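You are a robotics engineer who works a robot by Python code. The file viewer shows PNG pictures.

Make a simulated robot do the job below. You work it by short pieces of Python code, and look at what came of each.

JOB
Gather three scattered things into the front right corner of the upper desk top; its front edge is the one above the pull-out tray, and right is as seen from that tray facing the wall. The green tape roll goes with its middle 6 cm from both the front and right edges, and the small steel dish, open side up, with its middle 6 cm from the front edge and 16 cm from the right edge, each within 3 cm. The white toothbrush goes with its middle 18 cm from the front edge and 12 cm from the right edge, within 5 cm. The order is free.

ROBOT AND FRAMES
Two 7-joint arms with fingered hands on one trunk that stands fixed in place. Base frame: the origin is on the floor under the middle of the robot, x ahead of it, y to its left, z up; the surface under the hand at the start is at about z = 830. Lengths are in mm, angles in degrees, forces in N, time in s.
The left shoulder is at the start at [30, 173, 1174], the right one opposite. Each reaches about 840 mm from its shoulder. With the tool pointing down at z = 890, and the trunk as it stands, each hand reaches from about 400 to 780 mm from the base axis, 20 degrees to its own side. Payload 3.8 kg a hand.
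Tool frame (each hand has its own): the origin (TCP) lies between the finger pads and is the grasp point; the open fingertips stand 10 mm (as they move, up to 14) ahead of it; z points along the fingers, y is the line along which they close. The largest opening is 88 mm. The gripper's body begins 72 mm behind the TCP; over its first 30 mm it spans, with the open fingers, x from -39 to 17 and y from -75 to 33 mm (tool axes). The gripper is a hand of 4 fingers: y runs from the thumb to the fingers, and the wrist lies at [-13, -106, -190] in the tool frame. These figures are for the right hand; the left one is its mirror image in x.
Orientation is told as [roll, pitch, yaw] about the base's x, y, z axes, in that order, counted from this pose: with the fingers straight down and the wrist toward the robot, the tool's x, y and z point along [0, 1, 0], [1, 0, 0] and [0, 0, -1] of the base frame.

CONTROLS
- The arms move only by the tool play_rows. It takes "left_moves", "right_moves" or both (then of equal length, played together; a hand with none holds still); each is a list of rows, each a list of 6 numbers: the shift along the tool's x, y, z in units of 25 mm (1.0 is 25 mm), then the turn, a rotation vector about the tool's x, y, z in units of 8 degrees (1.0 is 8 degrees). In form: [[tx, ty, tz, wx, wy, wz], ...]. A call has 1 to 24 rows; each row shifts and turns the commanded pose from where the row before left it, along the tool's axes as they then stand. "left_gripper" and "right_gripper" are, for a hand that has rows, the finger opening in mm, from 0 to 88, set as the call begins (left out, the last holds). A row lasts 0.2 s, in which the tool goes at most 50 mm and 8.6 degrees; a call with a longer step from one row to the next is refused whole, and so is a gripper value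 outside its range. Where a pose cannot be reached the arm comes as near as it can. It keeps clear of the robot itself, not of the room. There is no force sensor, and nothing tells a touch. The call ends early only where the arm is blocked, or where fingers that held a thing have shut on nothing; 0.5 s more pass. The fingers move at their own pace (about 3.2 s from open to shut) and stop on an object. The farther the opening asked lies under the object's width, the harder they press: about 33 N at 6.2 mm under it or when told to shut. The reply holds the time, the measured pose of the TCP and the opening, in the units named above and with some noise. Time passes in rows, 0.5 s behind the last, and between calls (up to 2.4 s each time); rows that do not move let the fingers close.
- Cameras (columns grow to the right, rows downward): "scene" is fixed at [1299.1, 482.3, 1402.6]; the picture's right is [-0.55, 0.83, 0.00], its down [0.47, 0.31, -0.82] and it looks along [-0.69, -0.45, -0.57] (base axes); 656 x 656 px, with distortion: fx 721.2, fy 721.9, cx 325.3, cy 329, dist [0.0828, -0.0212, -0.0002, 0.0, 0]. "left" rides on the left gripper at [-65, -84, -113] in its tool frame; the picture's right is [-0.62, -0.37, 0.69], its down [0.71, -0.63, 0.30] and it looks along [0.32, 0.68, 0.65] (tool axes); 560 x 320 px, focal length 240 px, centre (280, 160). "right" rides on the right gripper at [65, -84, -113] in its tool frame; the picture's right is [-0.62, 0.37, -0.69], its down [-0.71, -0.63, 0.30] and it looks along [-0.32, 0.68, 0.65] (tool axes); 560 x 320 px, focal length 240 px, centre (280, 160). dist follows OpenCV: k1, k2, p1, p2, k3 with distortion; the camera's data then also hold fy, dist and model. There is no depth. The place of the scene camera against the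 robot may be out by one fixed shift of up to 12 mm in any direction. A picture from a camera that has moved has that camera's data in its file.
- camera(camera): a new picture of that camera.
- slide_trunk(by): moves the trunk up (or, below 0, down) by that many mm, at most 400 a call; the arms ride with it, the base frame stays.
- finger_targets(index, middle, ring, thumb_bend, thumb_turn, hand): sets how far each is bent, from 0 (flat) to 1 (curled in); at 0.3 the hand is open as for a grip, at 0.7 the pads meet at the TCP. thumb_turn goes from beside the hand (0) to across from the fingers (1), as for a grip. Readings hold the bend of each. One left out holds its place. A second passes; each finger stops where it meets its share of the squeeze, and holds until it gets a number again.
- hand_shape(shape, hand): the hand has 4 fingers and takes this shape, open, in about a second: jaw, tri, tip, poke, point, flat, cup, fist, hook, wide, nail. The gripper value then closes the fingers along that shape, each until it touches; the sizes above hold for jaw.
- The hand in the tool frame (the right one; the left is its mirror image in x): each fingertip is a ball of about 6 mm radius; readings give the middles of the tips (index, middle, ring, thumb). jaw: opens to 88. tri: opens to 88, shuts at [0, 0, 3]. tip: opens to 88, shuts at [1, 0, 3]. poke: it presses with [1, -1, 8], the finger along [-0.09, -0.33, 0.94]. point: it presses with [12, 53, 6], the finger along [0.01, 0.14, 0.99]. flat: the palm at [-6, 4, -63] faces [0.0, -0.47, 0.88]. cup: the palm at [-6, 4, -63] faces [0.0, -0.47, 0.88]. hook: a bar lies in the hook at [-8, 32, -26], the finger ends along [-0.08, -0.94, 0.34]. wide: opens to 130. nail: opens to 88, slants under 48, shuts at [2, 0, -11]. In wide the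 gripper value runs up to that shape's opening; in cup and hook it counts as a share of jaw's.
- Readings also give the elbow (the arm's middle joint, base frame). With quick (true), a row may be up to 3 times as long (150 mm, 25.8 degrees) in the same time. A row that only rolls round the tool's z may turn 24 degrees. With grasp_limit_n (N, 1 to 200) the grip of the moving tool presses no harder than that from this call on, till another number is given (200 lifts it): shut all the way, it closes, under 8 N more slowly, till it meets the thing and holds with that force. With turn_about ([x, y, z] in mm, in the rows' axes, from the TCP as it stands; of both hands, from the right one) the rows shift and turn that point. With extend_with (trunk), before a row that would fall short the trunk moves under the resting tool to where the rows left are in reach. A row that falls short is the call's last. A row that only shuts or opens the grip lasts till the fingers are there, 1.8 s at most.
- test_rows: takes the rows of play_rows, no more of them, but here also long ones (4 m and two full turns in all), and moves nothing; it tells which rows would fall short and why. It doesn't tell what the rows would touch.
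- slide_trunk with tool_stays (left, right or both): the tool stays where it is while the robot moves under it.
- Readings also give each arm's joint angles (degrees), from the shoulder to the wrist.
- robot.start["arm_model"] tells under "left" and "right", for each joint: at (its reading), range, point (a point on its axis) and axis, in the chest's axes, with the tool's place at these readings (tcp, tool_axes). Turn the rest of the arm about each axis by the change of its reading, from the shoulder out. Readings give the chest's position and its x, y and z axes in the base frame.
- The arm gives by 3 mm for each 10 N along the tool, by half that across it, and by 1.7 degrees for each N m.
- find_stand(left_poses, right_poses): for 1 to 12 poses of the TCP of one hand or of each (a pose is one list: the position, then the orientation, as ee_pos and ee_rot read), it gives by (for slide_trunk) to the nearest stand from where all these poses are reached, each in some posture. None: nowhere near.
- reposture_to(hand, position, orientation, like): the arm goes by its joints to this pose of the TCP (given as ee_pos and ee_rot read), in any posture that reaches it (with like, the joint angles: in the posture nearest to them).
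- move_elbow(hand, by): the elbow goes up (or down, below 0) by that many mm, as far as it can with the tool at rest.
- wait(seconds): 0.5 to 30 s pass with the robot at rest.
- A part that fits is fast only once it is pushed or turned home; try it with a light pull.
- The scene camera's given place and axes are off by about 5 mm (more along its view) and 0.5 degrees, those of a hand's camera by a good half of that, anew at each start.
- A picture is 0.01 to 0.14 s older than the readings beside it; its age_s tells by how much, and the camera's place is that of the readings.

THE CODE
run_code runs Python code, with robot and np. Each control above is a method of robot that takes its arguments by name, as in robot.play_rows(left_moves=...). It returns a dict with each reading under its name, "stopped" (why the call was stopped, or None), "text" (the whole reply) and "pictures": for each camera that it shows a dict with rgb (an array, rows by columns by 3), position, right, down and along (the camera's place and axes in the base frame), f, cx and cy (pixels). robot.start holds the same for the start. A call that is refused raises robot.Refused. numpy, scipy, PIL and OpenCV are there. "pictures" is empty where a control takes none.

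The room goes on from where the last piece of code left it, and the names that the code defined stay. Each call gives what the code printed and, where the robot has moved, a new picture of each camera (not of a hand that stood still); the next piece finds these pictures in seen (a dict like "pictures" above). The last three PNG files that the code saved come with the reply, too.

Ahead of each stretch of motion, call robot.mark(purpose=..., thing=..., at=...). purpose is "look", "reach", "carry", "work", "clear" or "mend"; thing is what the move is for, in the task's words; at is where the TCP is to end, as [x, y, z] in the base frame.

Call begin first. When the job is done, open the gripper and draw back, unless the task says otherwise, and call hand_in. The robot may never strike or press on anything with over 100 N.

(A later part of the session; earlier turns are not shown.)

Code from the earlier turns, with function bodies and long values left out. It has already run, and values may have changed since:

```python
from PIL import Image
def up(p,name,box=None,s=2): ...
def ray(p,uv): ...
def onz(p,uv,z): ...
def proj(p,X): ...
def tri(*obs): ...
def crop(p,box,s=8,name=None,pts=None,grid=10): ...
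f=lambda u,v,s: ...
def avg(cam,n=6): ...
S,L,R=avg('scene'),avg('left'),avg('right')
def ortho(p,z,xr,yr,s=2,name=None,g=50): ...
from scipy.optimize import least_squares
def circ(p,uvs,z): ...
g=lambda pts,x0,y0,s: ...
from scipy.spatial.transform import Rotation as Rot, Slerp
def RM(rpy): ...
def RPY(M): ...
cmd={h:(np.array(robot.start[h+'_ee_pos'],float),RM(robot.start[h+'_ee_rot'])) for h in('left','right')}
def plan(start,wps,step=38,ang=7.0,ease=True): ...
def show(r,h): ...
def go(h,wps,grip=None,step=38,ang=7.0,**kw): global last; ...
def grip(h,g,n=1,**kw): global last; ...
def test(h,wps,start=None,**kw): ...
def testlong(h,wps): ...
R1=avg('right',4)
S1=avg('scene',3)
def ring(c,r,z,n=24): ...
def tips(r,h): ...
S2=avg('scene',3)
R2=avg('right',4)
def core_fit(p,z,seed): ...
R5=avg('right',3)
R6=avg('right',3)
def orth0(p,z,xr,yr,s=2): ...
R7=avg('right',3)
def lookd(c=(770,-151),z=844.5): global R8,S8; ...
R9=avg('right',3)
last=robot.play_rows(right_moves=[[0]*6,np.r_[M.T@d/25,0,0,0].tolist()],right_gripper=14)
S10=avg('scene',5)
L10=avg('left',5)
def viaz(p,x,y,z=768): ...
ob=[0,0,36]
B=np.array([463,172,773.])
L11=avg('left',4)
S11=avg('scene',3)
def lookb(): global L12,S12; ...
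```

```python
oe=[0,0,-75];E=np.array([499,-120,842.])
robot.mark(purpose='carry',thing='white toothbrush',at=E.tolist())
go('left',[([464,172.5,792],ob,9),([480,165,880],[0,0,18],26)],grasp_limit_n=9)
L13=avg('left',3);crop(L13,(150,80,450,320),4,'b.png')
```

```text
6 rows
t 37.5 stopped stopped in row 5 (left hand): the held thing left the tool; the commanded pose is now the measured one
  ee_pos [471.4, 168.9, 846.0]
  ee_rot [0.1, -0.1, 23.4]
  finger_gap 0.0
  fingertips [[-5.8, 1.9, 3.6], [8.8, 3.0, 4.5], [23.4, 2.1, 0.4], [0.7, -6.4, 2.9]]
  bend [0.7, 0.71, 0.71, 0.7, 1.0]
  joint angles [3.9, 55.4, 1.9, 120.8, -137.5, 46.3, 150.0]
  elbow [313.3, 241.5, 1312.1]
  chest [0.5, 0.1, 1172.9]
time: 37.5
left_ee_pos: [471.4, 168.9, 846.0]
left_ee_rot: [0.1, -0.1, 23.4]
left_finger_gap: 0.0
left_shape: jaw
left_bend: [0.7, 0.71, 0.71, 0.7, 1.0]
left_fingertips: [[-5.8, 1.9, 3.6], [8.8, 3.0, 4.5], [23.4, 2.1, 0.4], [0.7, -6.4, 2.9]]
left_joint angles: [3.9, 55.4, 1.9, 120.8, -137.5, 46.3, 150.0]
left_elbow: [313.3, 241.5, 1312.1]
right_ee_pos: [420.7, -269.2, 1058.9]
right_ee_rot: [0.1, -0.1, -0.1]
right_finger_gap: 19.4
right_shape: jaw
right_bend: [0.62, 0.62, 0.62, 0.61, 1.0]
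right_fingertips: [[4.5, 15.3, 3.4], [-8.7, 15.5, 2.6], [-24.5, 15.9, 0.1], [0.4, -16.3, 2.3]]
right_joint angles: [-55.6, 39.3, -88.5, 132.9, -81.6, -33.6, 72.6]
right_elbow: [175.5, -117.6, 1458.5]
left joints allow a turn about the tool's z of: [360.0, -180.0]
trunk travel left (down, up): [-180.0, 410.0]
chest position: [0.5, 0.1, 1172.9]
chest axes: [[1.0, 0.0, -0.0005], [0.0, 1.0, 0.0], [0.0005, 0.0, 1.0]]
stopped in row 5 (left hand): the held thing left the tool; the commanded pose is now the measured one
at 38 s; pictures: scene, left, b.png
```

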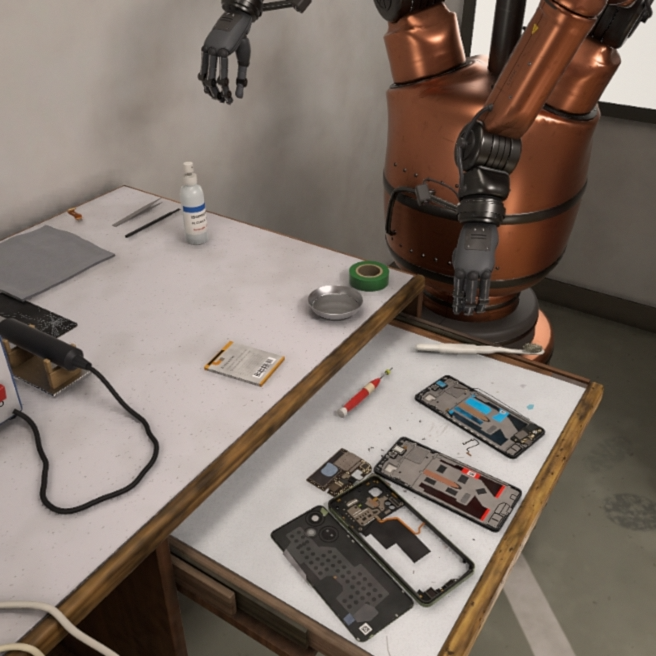

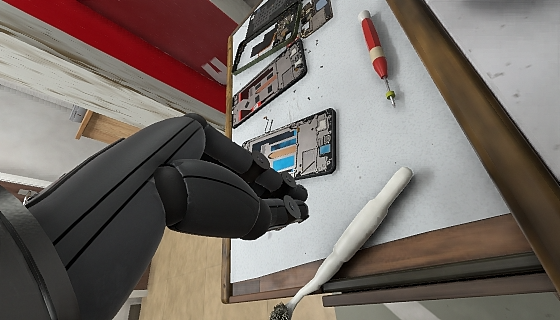

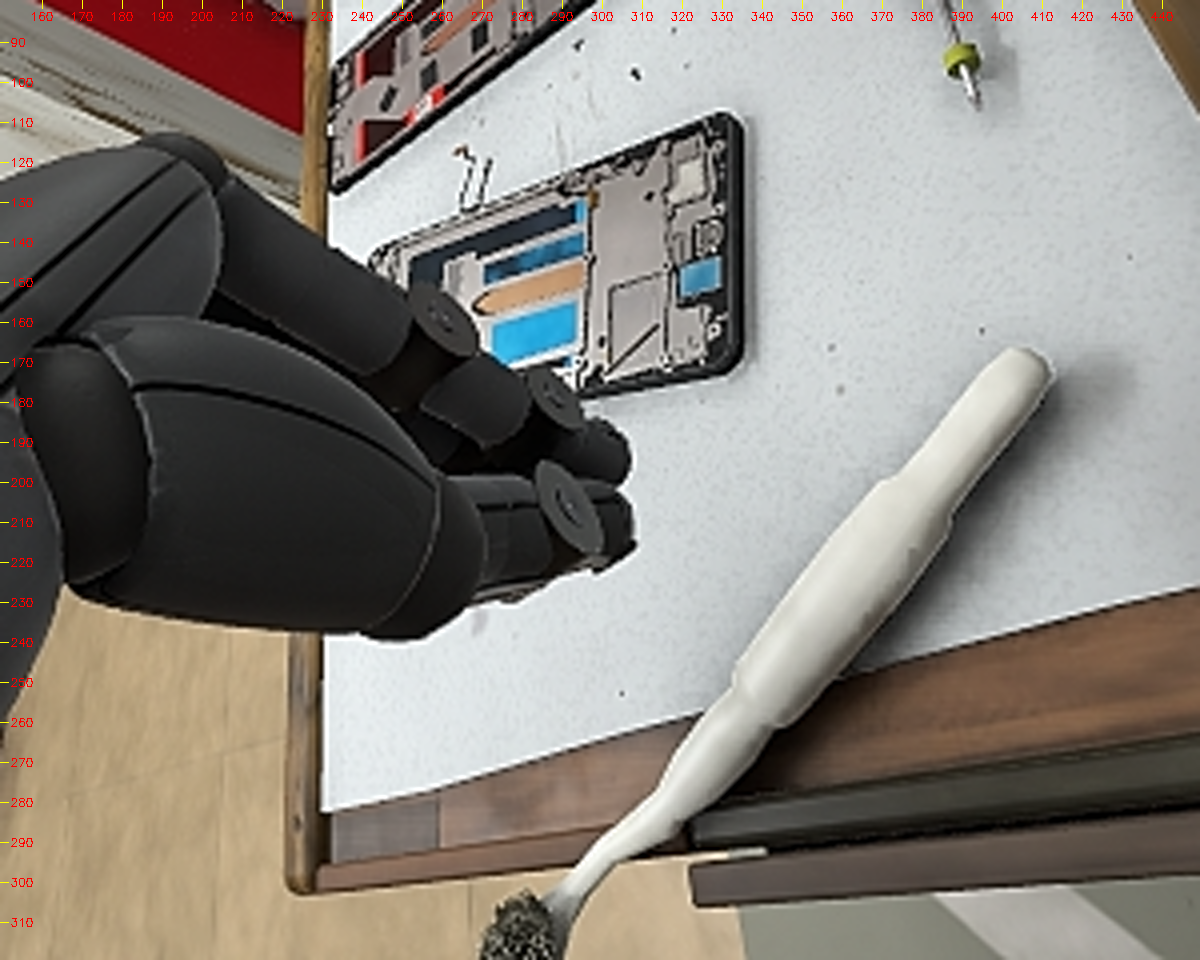

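```python
cmd['left']=(np.array(last['left_ee_pos'],float),RM(last['left_ee_rot']))
S13=avg('scene',5)
def refine(p,uv,r=2):
    im=p['rgb'].astype(float).mean(2);u,v=int(round(uv[0])),int(round(uv[1]));w=im[v-r:v+r+1,u-r:u+r+1];w=np.clip(np.median(im[v-5:v+6,u-5:u+6])-w-4,0,None)
    if w.sum()==0: return uv
    yy,xx=np.mgrid[-r:r+1,-r:r+1];return (u+(w*xx).sum()/w.sum(),v+(w*yy).sum()/w.sum())
def ob_(p,uv,x0,y0,s): return (p,refine(p,g([uv],x0,y0,s)[0]))
def vz(p,x,y,z=768): return (p,refine(p,proj(p,[x,y,z])[0]))
sp=[[ob_(L11,(803,151),150,100,4),ob_(L12,(696,160),150,80,4),ob_(L13,(832,347),150,80,4),vz(L10,517,149.7),vz(R6,513.7,149),vz(R5,513.3,149)],
    [ob_(L11,(801,202),150,100,4),ob_(L12,(692,215),150,80,4),ob_(L13,(841,389),150,80,4),vz(L10,506.3,150.3),vz(R6,503.7,149.3),vz(R5,503.7,149.3)],
    [ob_(L11,(514,489),150,100,4),ob_(L13,(622,693),150,80,4),vz(L10,456,223.3),vz(R6,454.3,219.7),vz(R5,454.3,218.7)],
    [vz(L11,512,89.7,769),ob_(L12,(1094,57),150,80,4),ob_(L13,(1130,257),150,80,4)]]
for s in sp:
    Lo=[o for o in s if any(o[0] is q for q in(L10,L11,L12,L13))]
    print('left only',tri(*Lo),'all',tri(*s))
print('tail',tri((L11,g([(976,176)],150,100,4)[0]),viaz(S10,491,121),viaz(R6,499.5,121)))
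a=ortho(L13,768,(380,530),(100,290),4,g=20);b=ortho(S13,768,(380,530),(100,290),4,g=20);Image.fromarray(np.hstack([a,b])).save('a.png')
crop(S13,(405,325,555,375),9,'b.png');crop(R9,(0,50,120,170),8,'c.png')
```

```text
left only (array([518.3, 149.3, 769.3]), [0.7, 0.9, 1.7, 1.9]) all (array([518.1, 150.1, 766.4]), [2.2, 1.9, 2.9, 0.9, 3.0, 3.1])
left only (array([508.1, 150.1, 769.1]), [0.7, 0.9, 1.7, 2.0]) all (array([508., 151., 766.]), [2.1, 1.9, 2.9, 1.1, 2.8, 3.0])
left only (array([458. , 224.4, 766.2]), [1.0, 1.2, 1.6]) all (array([457.8, 225.5, 762.7]), [2.0, 2.7, 0.7, 1.9, 2.0])
left only (array([515.4,  90.8, 762.4]), [0.1, 0.4, 0.5]) all (array([515.4,  90.8, 762.4]), [0.1, 0.4, 0.5])
tail (array([499.4, 120.2, 772.8]), [4.9, 4.1, 2.1])
at 38 s; pictures: a.png, b.png, c.png
```

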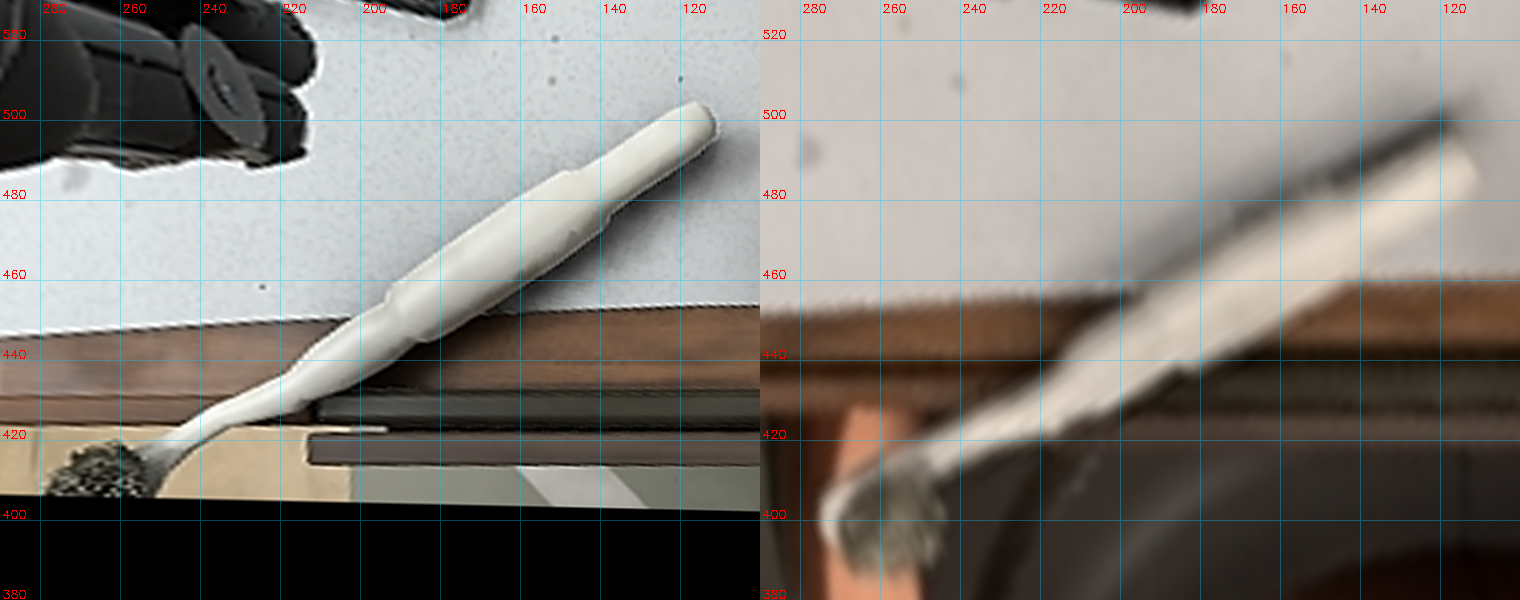

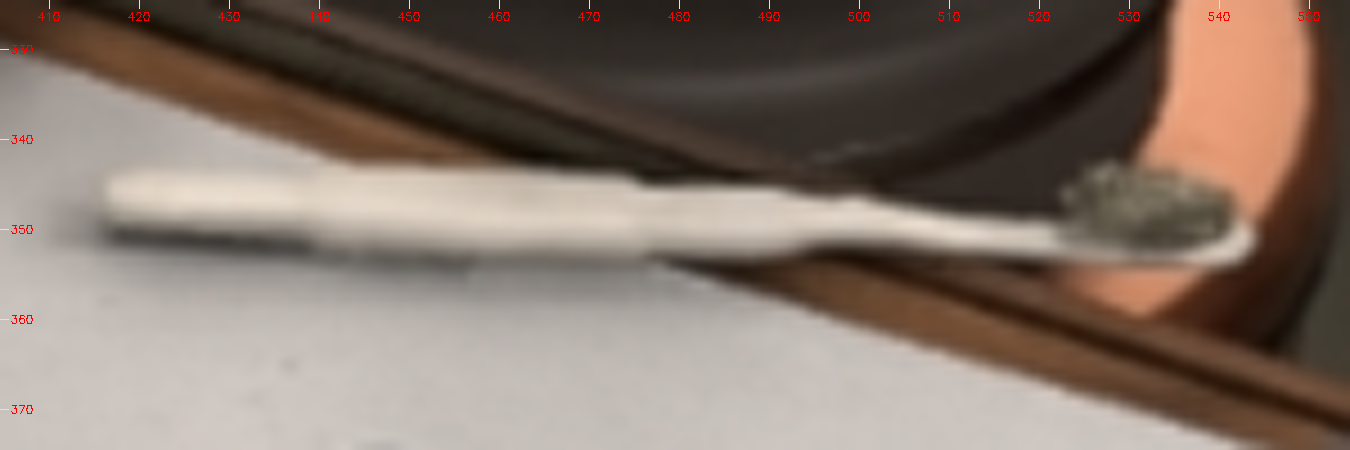

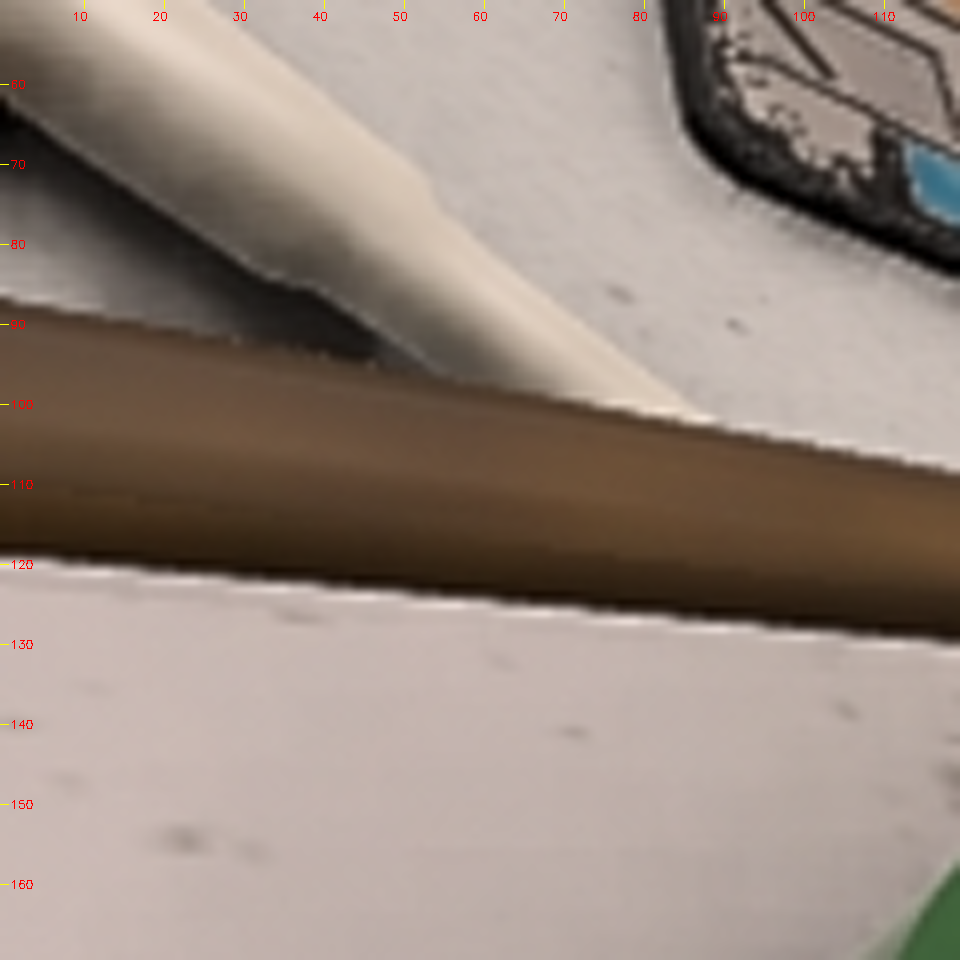

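```python
sp[0].append(ob_(R9,(737,325),0,50,8));sp[1].append(ob_(R9,(621,293),0,50,8))
pts=list(sp)+[[vz(S10,509.3,240.3),vz(L10,501,232.3),vz(R6,497.7,228.7),vz(R5,498,227.7)],[vz(S10,524,253.5),vz(L10,515.7,245.7),vz(R6,512,242)],[(S,f(1061,813,2)),(L,f(846,607,2.5))]]
ntray=len(pts)
pts+=[[viaz(S,403,57,830),viaz(L,403,53.5,830),viaz(R5,405.7,56,830),(R6,(80,232))],
 [(S,f(461,682,2)),(L,f(1021,53,2.5)),(R,f(478,106,2.5)),(R7,(114,163))],
 [(S,f(409,734,2)),(L,f(948,44,2.5)),(R,f(520,70,2.5)),(R7,(158,109))],
 [(S,f(571,714,2)),(L,f(942,160,2.5))],
 [viaz(R1,702.8,-289,848),viaz(S1,703.3,-290.6,848),(R,f(686,327,2.5))],[viaz(R2,663.5,-205.2,848),viaz(S2,663.2,-204.7,848)],
 [(S,f(776,744,2)),(L,f(999,384,2.5)),(L13,g([(961,61)],150,80,4)[0]),(L11,(406.5,54)),(L12,(384.5,20))]]
def kind(p): return 'S' if 'dist' in p else ('L' if any(p is q for q in(L,L10,L11,L12,L13)) else 'R')
def corr(p,e):
    A=np.stack([p['right'],p['down'],p['along']],1);q=dict(p);q['position']=p['position']+A@e[:3];A=A@Rot.from_rotvec(np.radians(e[3:])).as_matrix();q['right'],q['down'],q['along']=A.T;return q
X0=np.array([tri(*s)[0] for s in pts])
def res(v):
    e={'L':v[:6],'R':v[6:12],'S':v[12:18]};X=v[19:].reshape(-1,3);r=[]
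    for s,x in zip(pts,X):
        for p,uv in s:
            d=np.linalg.norm(x-p['position']);sg=np.hypot(.5,0 if kind(p)=='S' else .6*240/d)
            r+=list((proj(corr(p,e[kind(p)]),x)[0]-uv)/sg)
    r+=list(v[:6]/[2,2,2,.3,.3,.3])+list(v[6:12]/[2,2,2,.3,.3,.3])+list(v[12:18]/[6,6,8,.4,.4,.4])+list((X[:ntray,2]-v[18])/.2)
    return np.array(r)
sol=least_squares(res,np.r_[np.zeros(18),762,X0.ravel()],loss='soft_l1')
np.set_printoptions(precision=2);print(sol.x[:18].reshape(3,6),sol.x[18],np.sqrt(np.linalg.inv(sol.jac.T@sol.jac)[18,18]));print(sol.x[19:].reshape(-1,3),sol.fun.std())
eL,eR,eS=sol.x[:6],sol.x[6:12],sol.x[12:18]
z=sol.x[18]+7
a=ortho(corr(L13,eL),z,(380,530),(100,290),4,g=20);b=ortho(corr(S13,eS),z,(380,530),(100,290),4,g=20);Image.fromarray(np.hstack([a,b])).save('a.png')
crop(corr(L13,eL),(230,150,350,250),8,'b.png',tips(last,'left'))
```

```text
[[ 2.86  1.07  7.64 -0.4  -0.42 -0.02]
 [ 0.25 -2.56 -0.55 -0.05  0.19  0.1 ]
 [-0.89  2.92 -0.39 -0.06 -0.02  0.12]] 758.7370793480196 1.3698379765725823
[[ 521.94  155.5   758.73]
 [ 511.38  156.18  758.73]
 [ 459.73  229.68  758.74]
 [ 515.02   94.96  758.73]
 [ 505.15  238.84  758.75]
 [ 519.96  252.48  758.75]
 [ 524.84  300.95  758.74]
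 [ 407.06   58.29  827.42]
 [ 704.98  -65.76  831.23]
 [ 769.82  -54.34  833.23]
 [ 693.39   17.73  831.34]
 [ 706.3  -289.36  846.27]
 [ 666.31 -204.01  845.76]
 [ 571.21  106.95  764.72]] 0.7591860937397394
at 38 s; pictures: a.png, b.png
```

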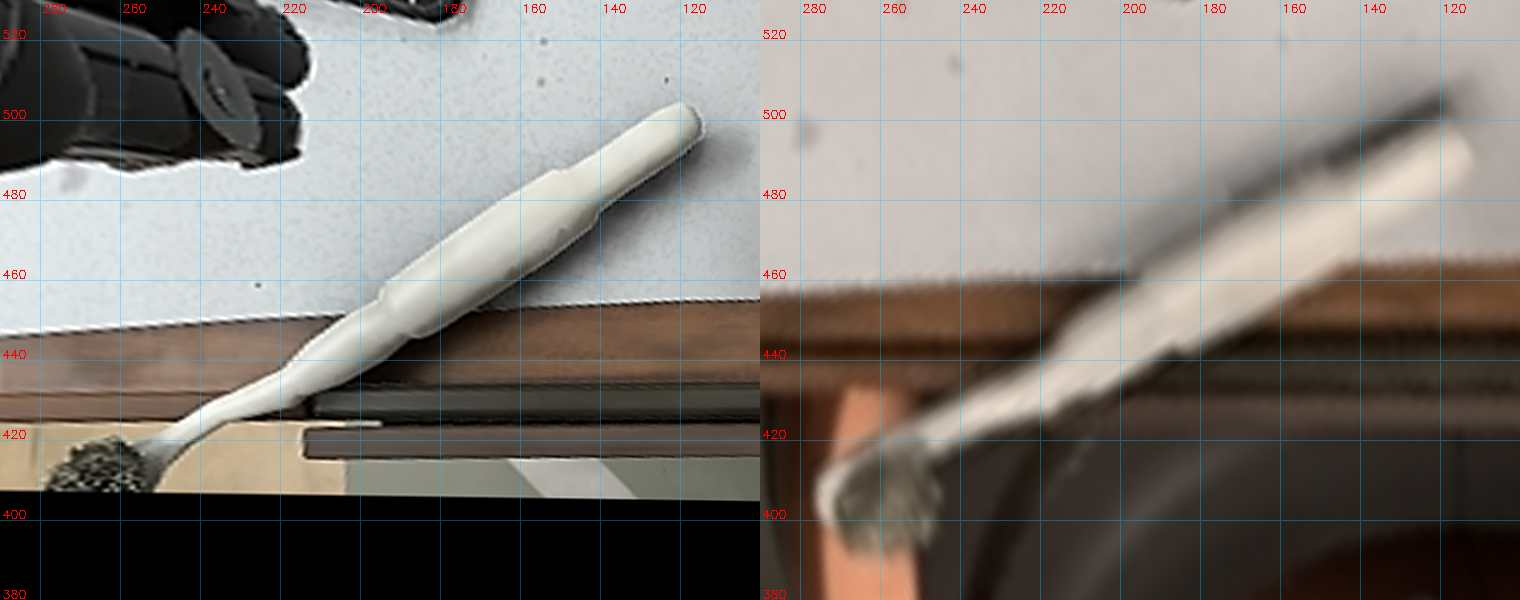

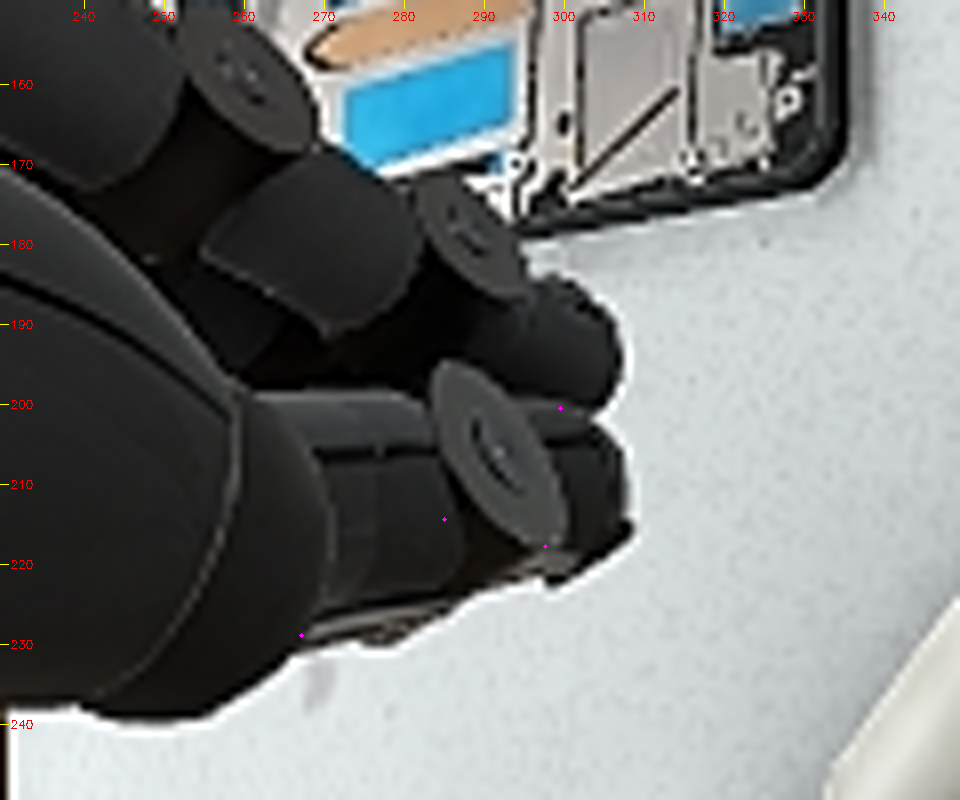

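```python
np.set_printoptions(precision=1)
ob=[0,0,34]
robot.mark(purpose='mend',thing='white toothbrush',at=[461,177,768.5])
go('left',[([462,177,800],ob,14),([461.5,177,768.7],ob,9)],grip=34)
lookb()
```

```text
7 rows
t 39.6 stopped None
  ee_pos [463.1, 175.4, 770.2]
  ee_rot [0.1, -0.1, 33.7]
  finger_gap 31.2
  fingertips [[-4.7, 23.3, 4.0], [8.7, 22.9, 4.1], [23.2, 23.2, 0.5], [0.1, -24.4, 2.6]]
  bend [0.54, 0.54, 0.55, 0.55, 1.0]
  joint angles [7.4, 68.9, 2.5, 113.0, -136.7, 53.5, 157.8]
  elbow [339.6, 240.5, 1236.1]
  chest [-0.0, -0.1, 1173.0]
[[485.1 184.4 766.2]
 [477.3 195.4 766.2]
 [469.5 207.6 769.8]
 [442.7 162.  767.6]]
at 40 s; pictures: scene, left, b.png, c.png
```

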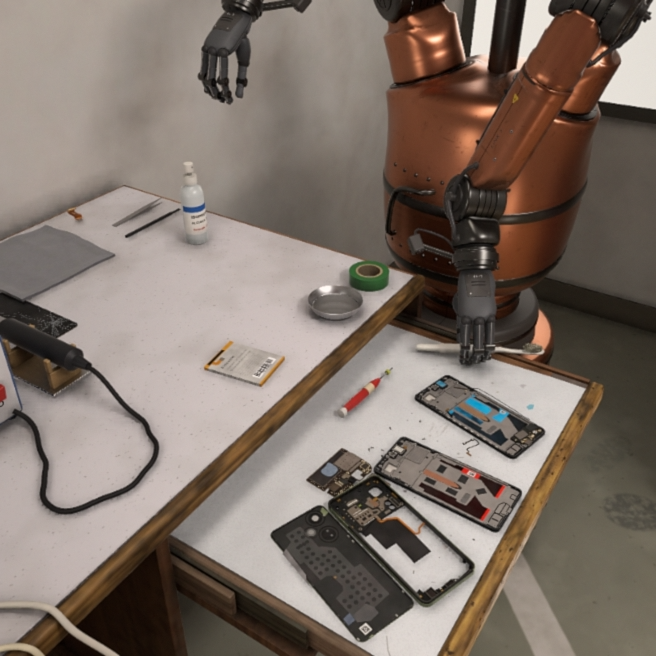

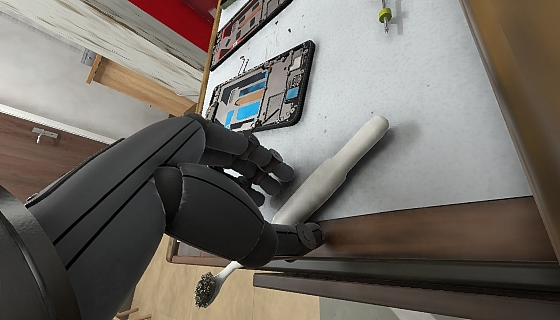

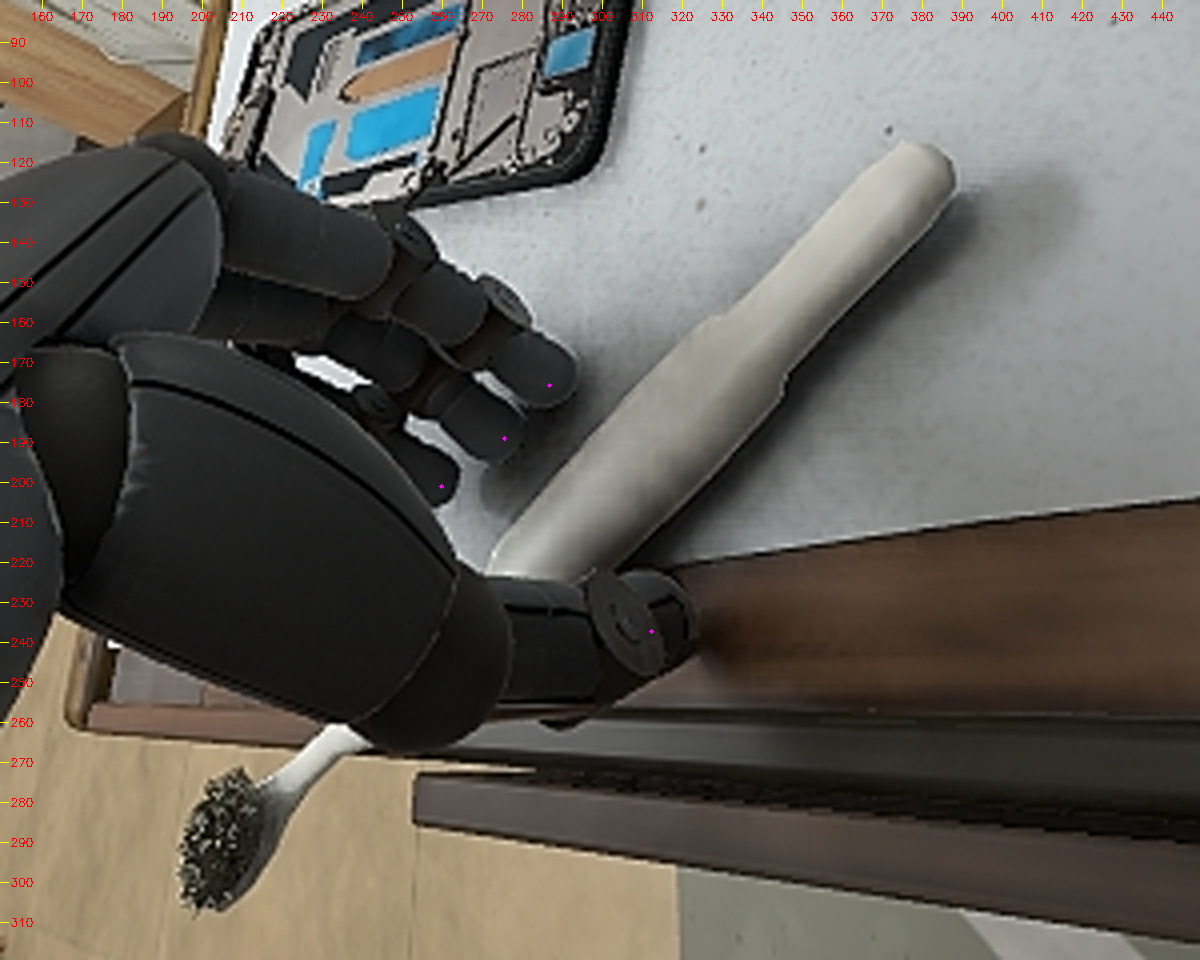

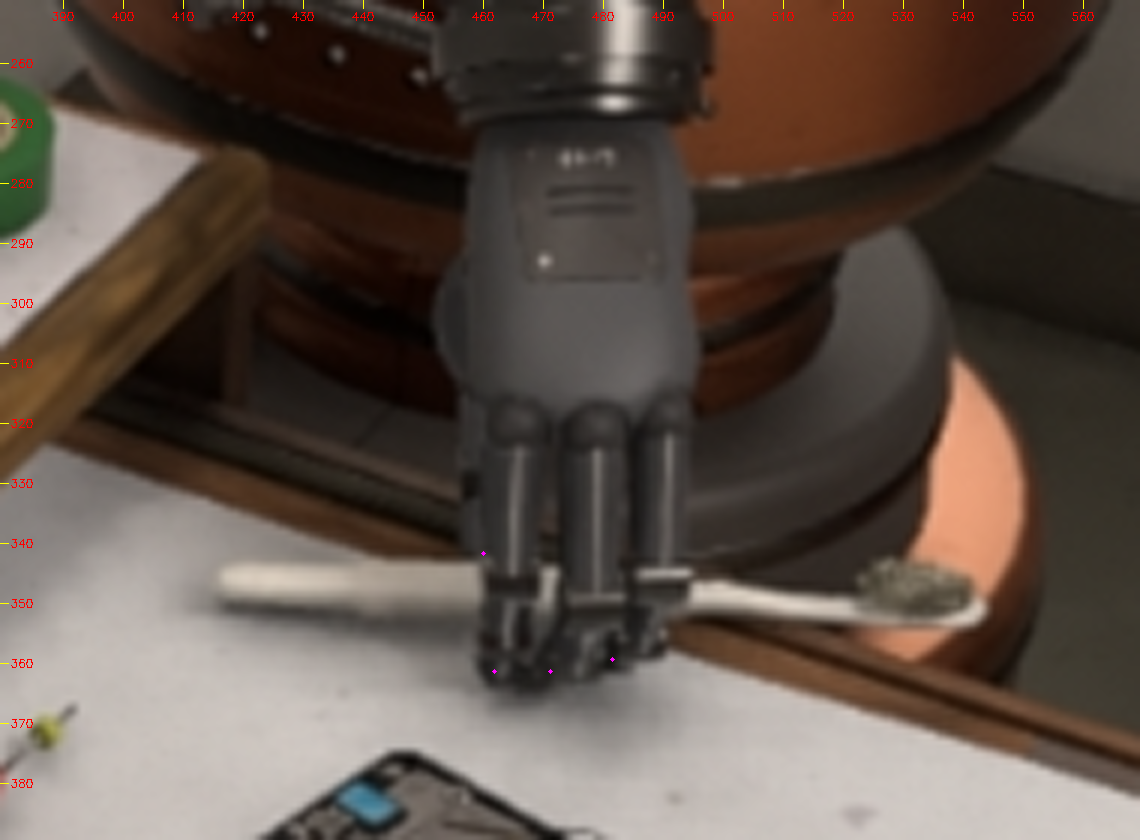

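```python
La=L12
go('left',[([461.5,177,766.2],ob,9)])
lookb()
for uv in[(702,148),(701,205),(889,131)]:
    a=refine(La,g([uv],150,80,4)[0]);X=onz(La,a,762);b=proj(L12,X)[0];print(np.array(a),b,np.array(refine(L12,b)))
```

```text
1 rows
t 40.2 stopped None
  ee_pos [463.4, 175.4, 769.8]
  ee_rot [0.1, -0.4, 33.8]
  finger_gap 31.7
  fingertips [[-5.5, 21.7, 4.3], [9.0, 23.4, 3.0], [23.2, 23.2, 0.5], [0.1, -24.4, 2.6]]
  bend [0.55, 0.55, 0.55, 0.55, 1.0]
  joint angles [7.5, 69.2, 2.5, 112.9, -136.9, 54.0, 158.1]
  elbow [340.3, 238.8, 1237.2]
  chest [-0.3, 0.0, 1173.0]
[[484.5 182.9 765.6]
 [477.9 195.9 767. ]
 [469.8 207.6 769.5]
 [443.1 161.9 767. ]]
[325.2 116.8] [324.7 117.2] [325.4 117.1]
[324.8 130.8] [324.2 131.2] [324.8 131.1]
[371.9 112.1] [371.  112.5] [371.9 112.4]
at 40 s; pictures: scene, b.png, c.png
```

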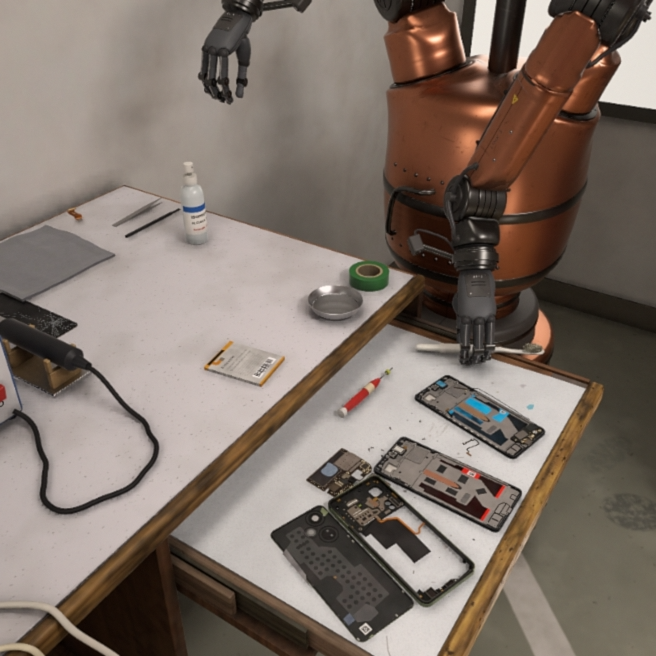

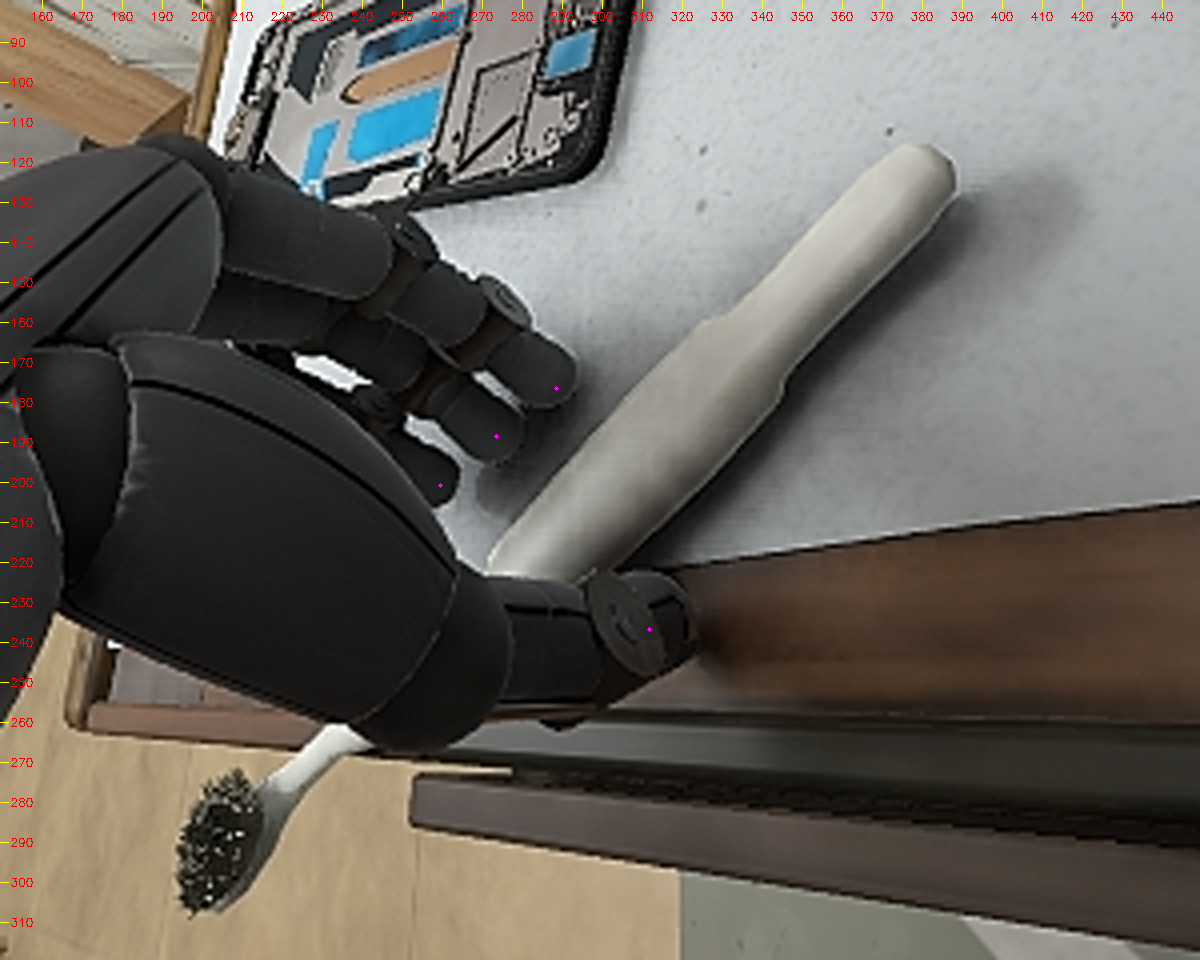

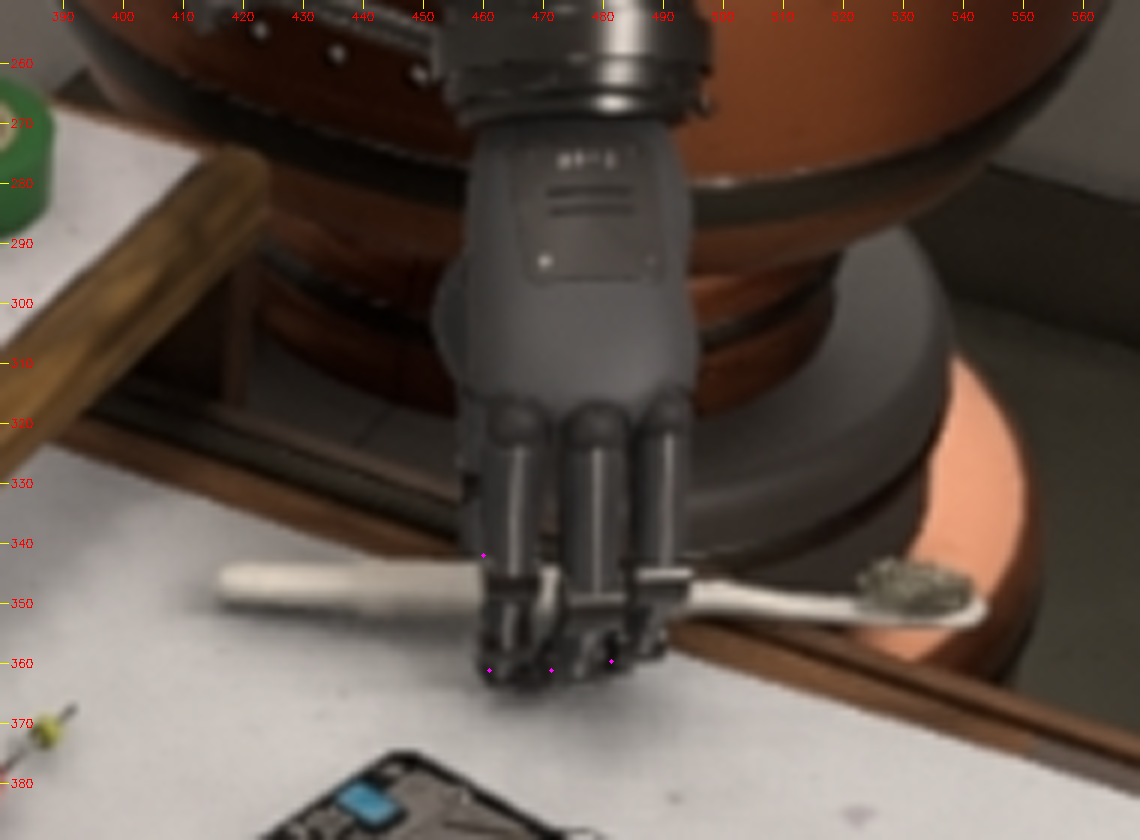

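```python
ob=[0,-2,34]
rows,P,M=plan(cmd['left'],[([461.5,177,768.6],ob)])
last=robot.play_rows(left_moves=rows+[[0]*6]*6,left_gripper=0,grasp_limit_n=6);cmd['left']=(P[-1],M[-1]);show(last,'left');lookb()
```

```text
t 41.9 stopped None
  ee_pos [462.8, 176.0, 769.1]
  ee_rot [0.0, -1.9, 33.6]
  finger_gap 8.4
  fingertips [[-5.6, 9.5, 3.6], [8.7, 8.8, 3.1], [23.6, 6.0, 0.5], [0.4, -16.4, 2.9]]
  bend [0.66, 0.67, 0.7, 0.64, 1.0]
  joint angles [7.2, 69.7, 2.5, 113.5, -137.9, 56.2, 159.4]
  elbow [341.0, 236.2, 1233.5]
  chest [-0.0, 0.0, 1172.9]
[[473.9 176.7 765.8]
 [465.4 188.2 766.3]
 [454.7 199.  768.8]
 [449.  167.3 765.7]]
at 42 s; pictures: scene, left, b.png, c.png
```

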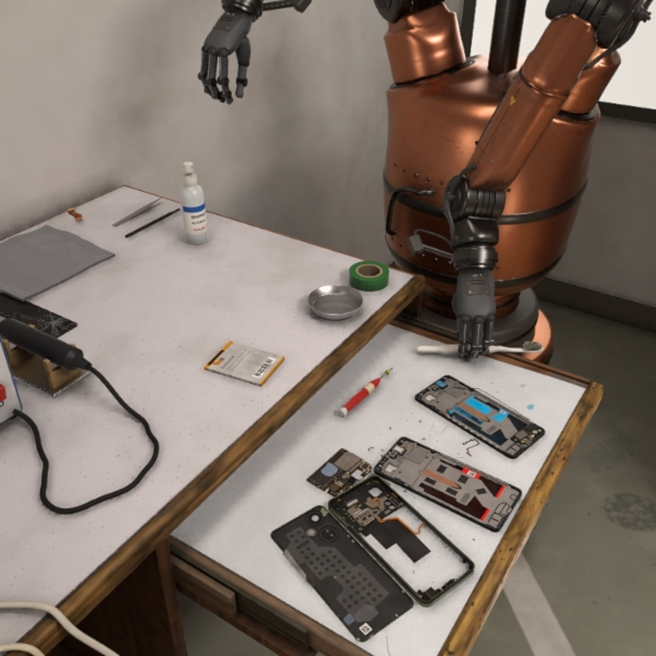

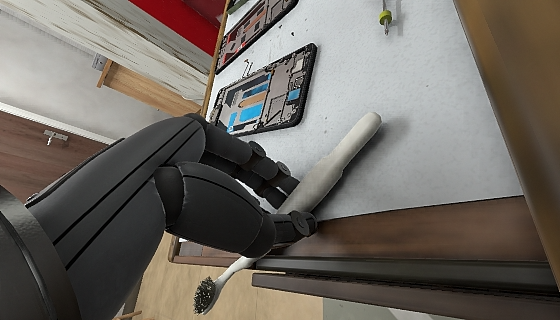

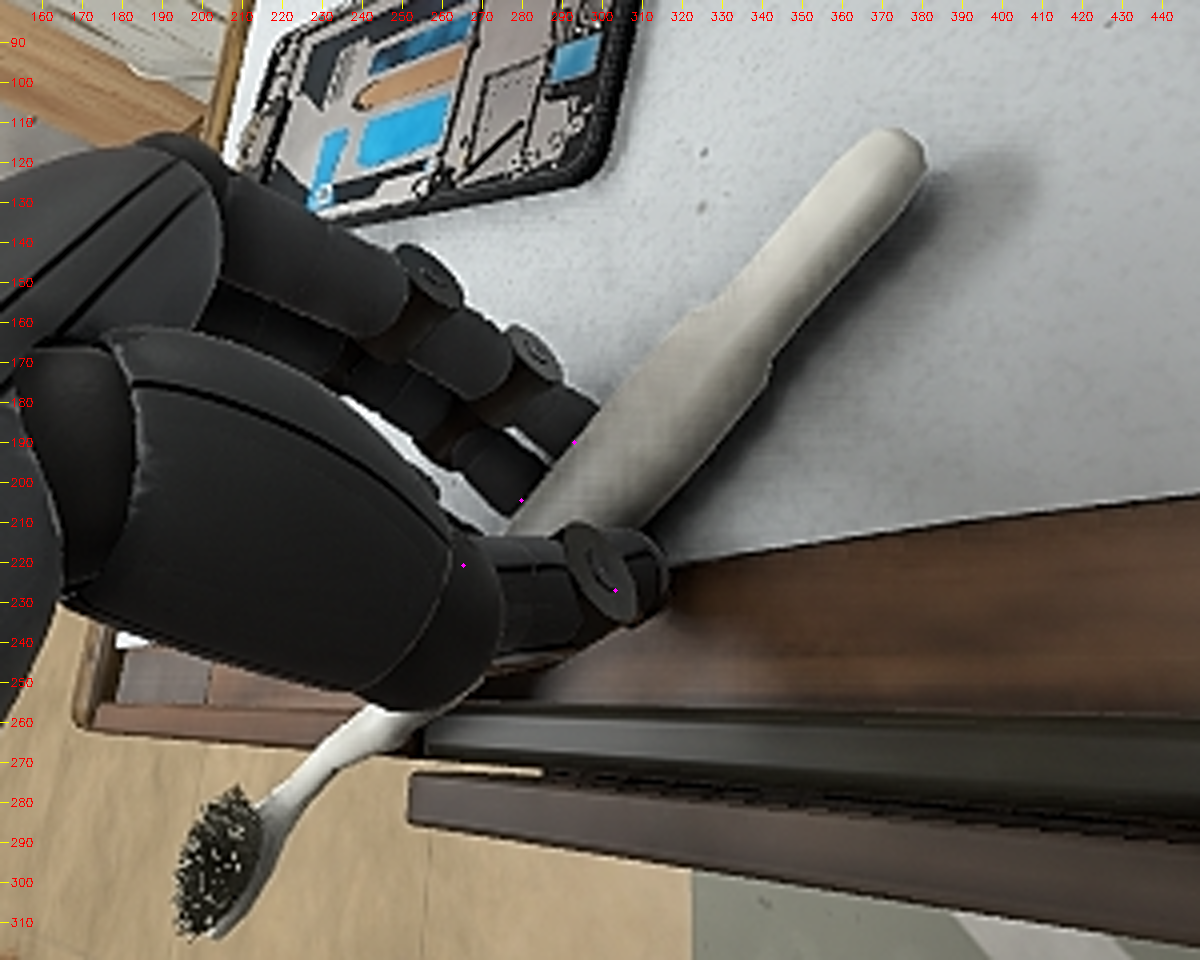

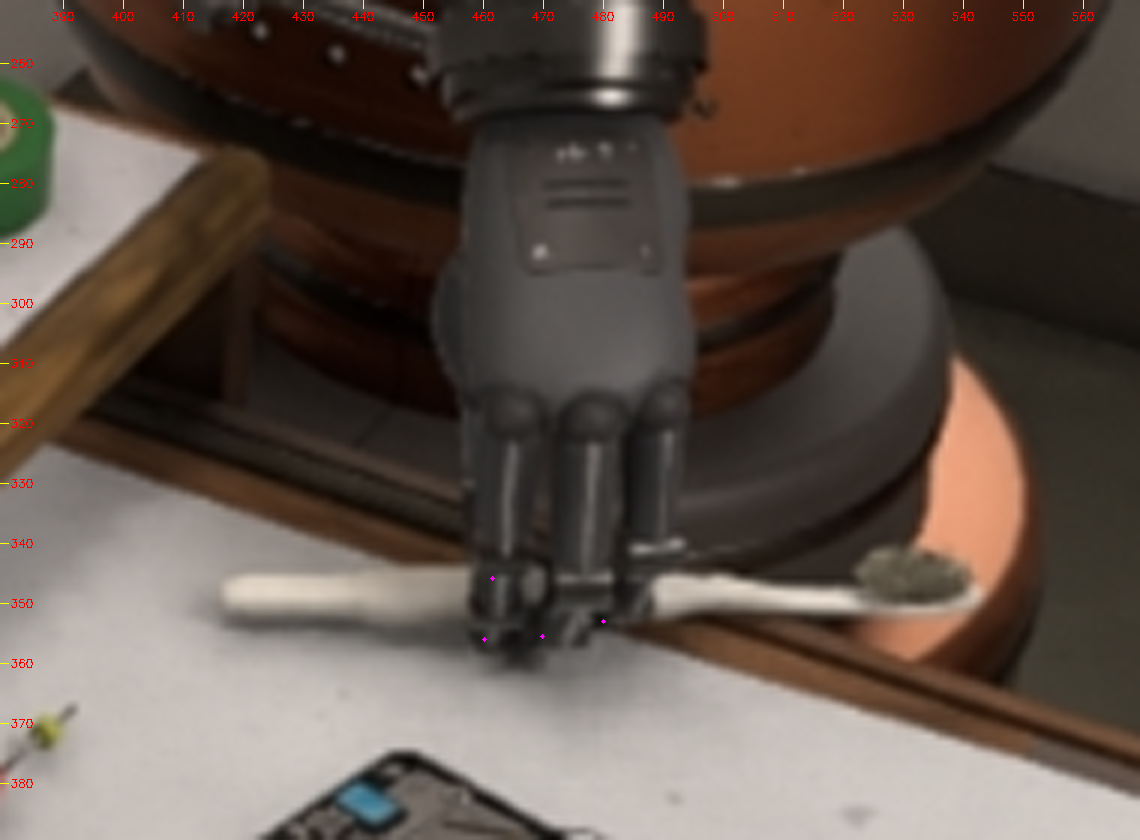

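```python
robot.mark(purpose='carry',thing='white toothbrush',at=E.tolist())
Lg=L12
go('left',[([462.5,177,790],ob,8)]);lookb()
```

```text
3 rows
t 42.8 stopped None
  ee_pos [465.0, 175.6, 790.6]
  ee_rot [-0.1, -1.9, 33.6]
  finger_gap 9.0
  fingertips [[-5.2, 8.8, 2.4], [8.7, 8.8, 3.1], [23.2, 5.7, -0.3], [0.4, -16.4, 2.9]]
  bend [0.67, 0.67, 0.71, 0.64, 1.0]
  joint angles [6.5, 66.2, 3.2, 115.7, -136.0, 55.7, 158.0]
  elbow [339.0, 235.9, 1252.8]
  chest [0.2, 0.1, 1172.9]
[[475.3 176.2 788.5]
 [467.6 187.8 787.8]
 [456.9 198.1 791. ]
 [451.2 166.9 787.2]]
at 43 s; pictures: scene, left, b.png, c.png
```

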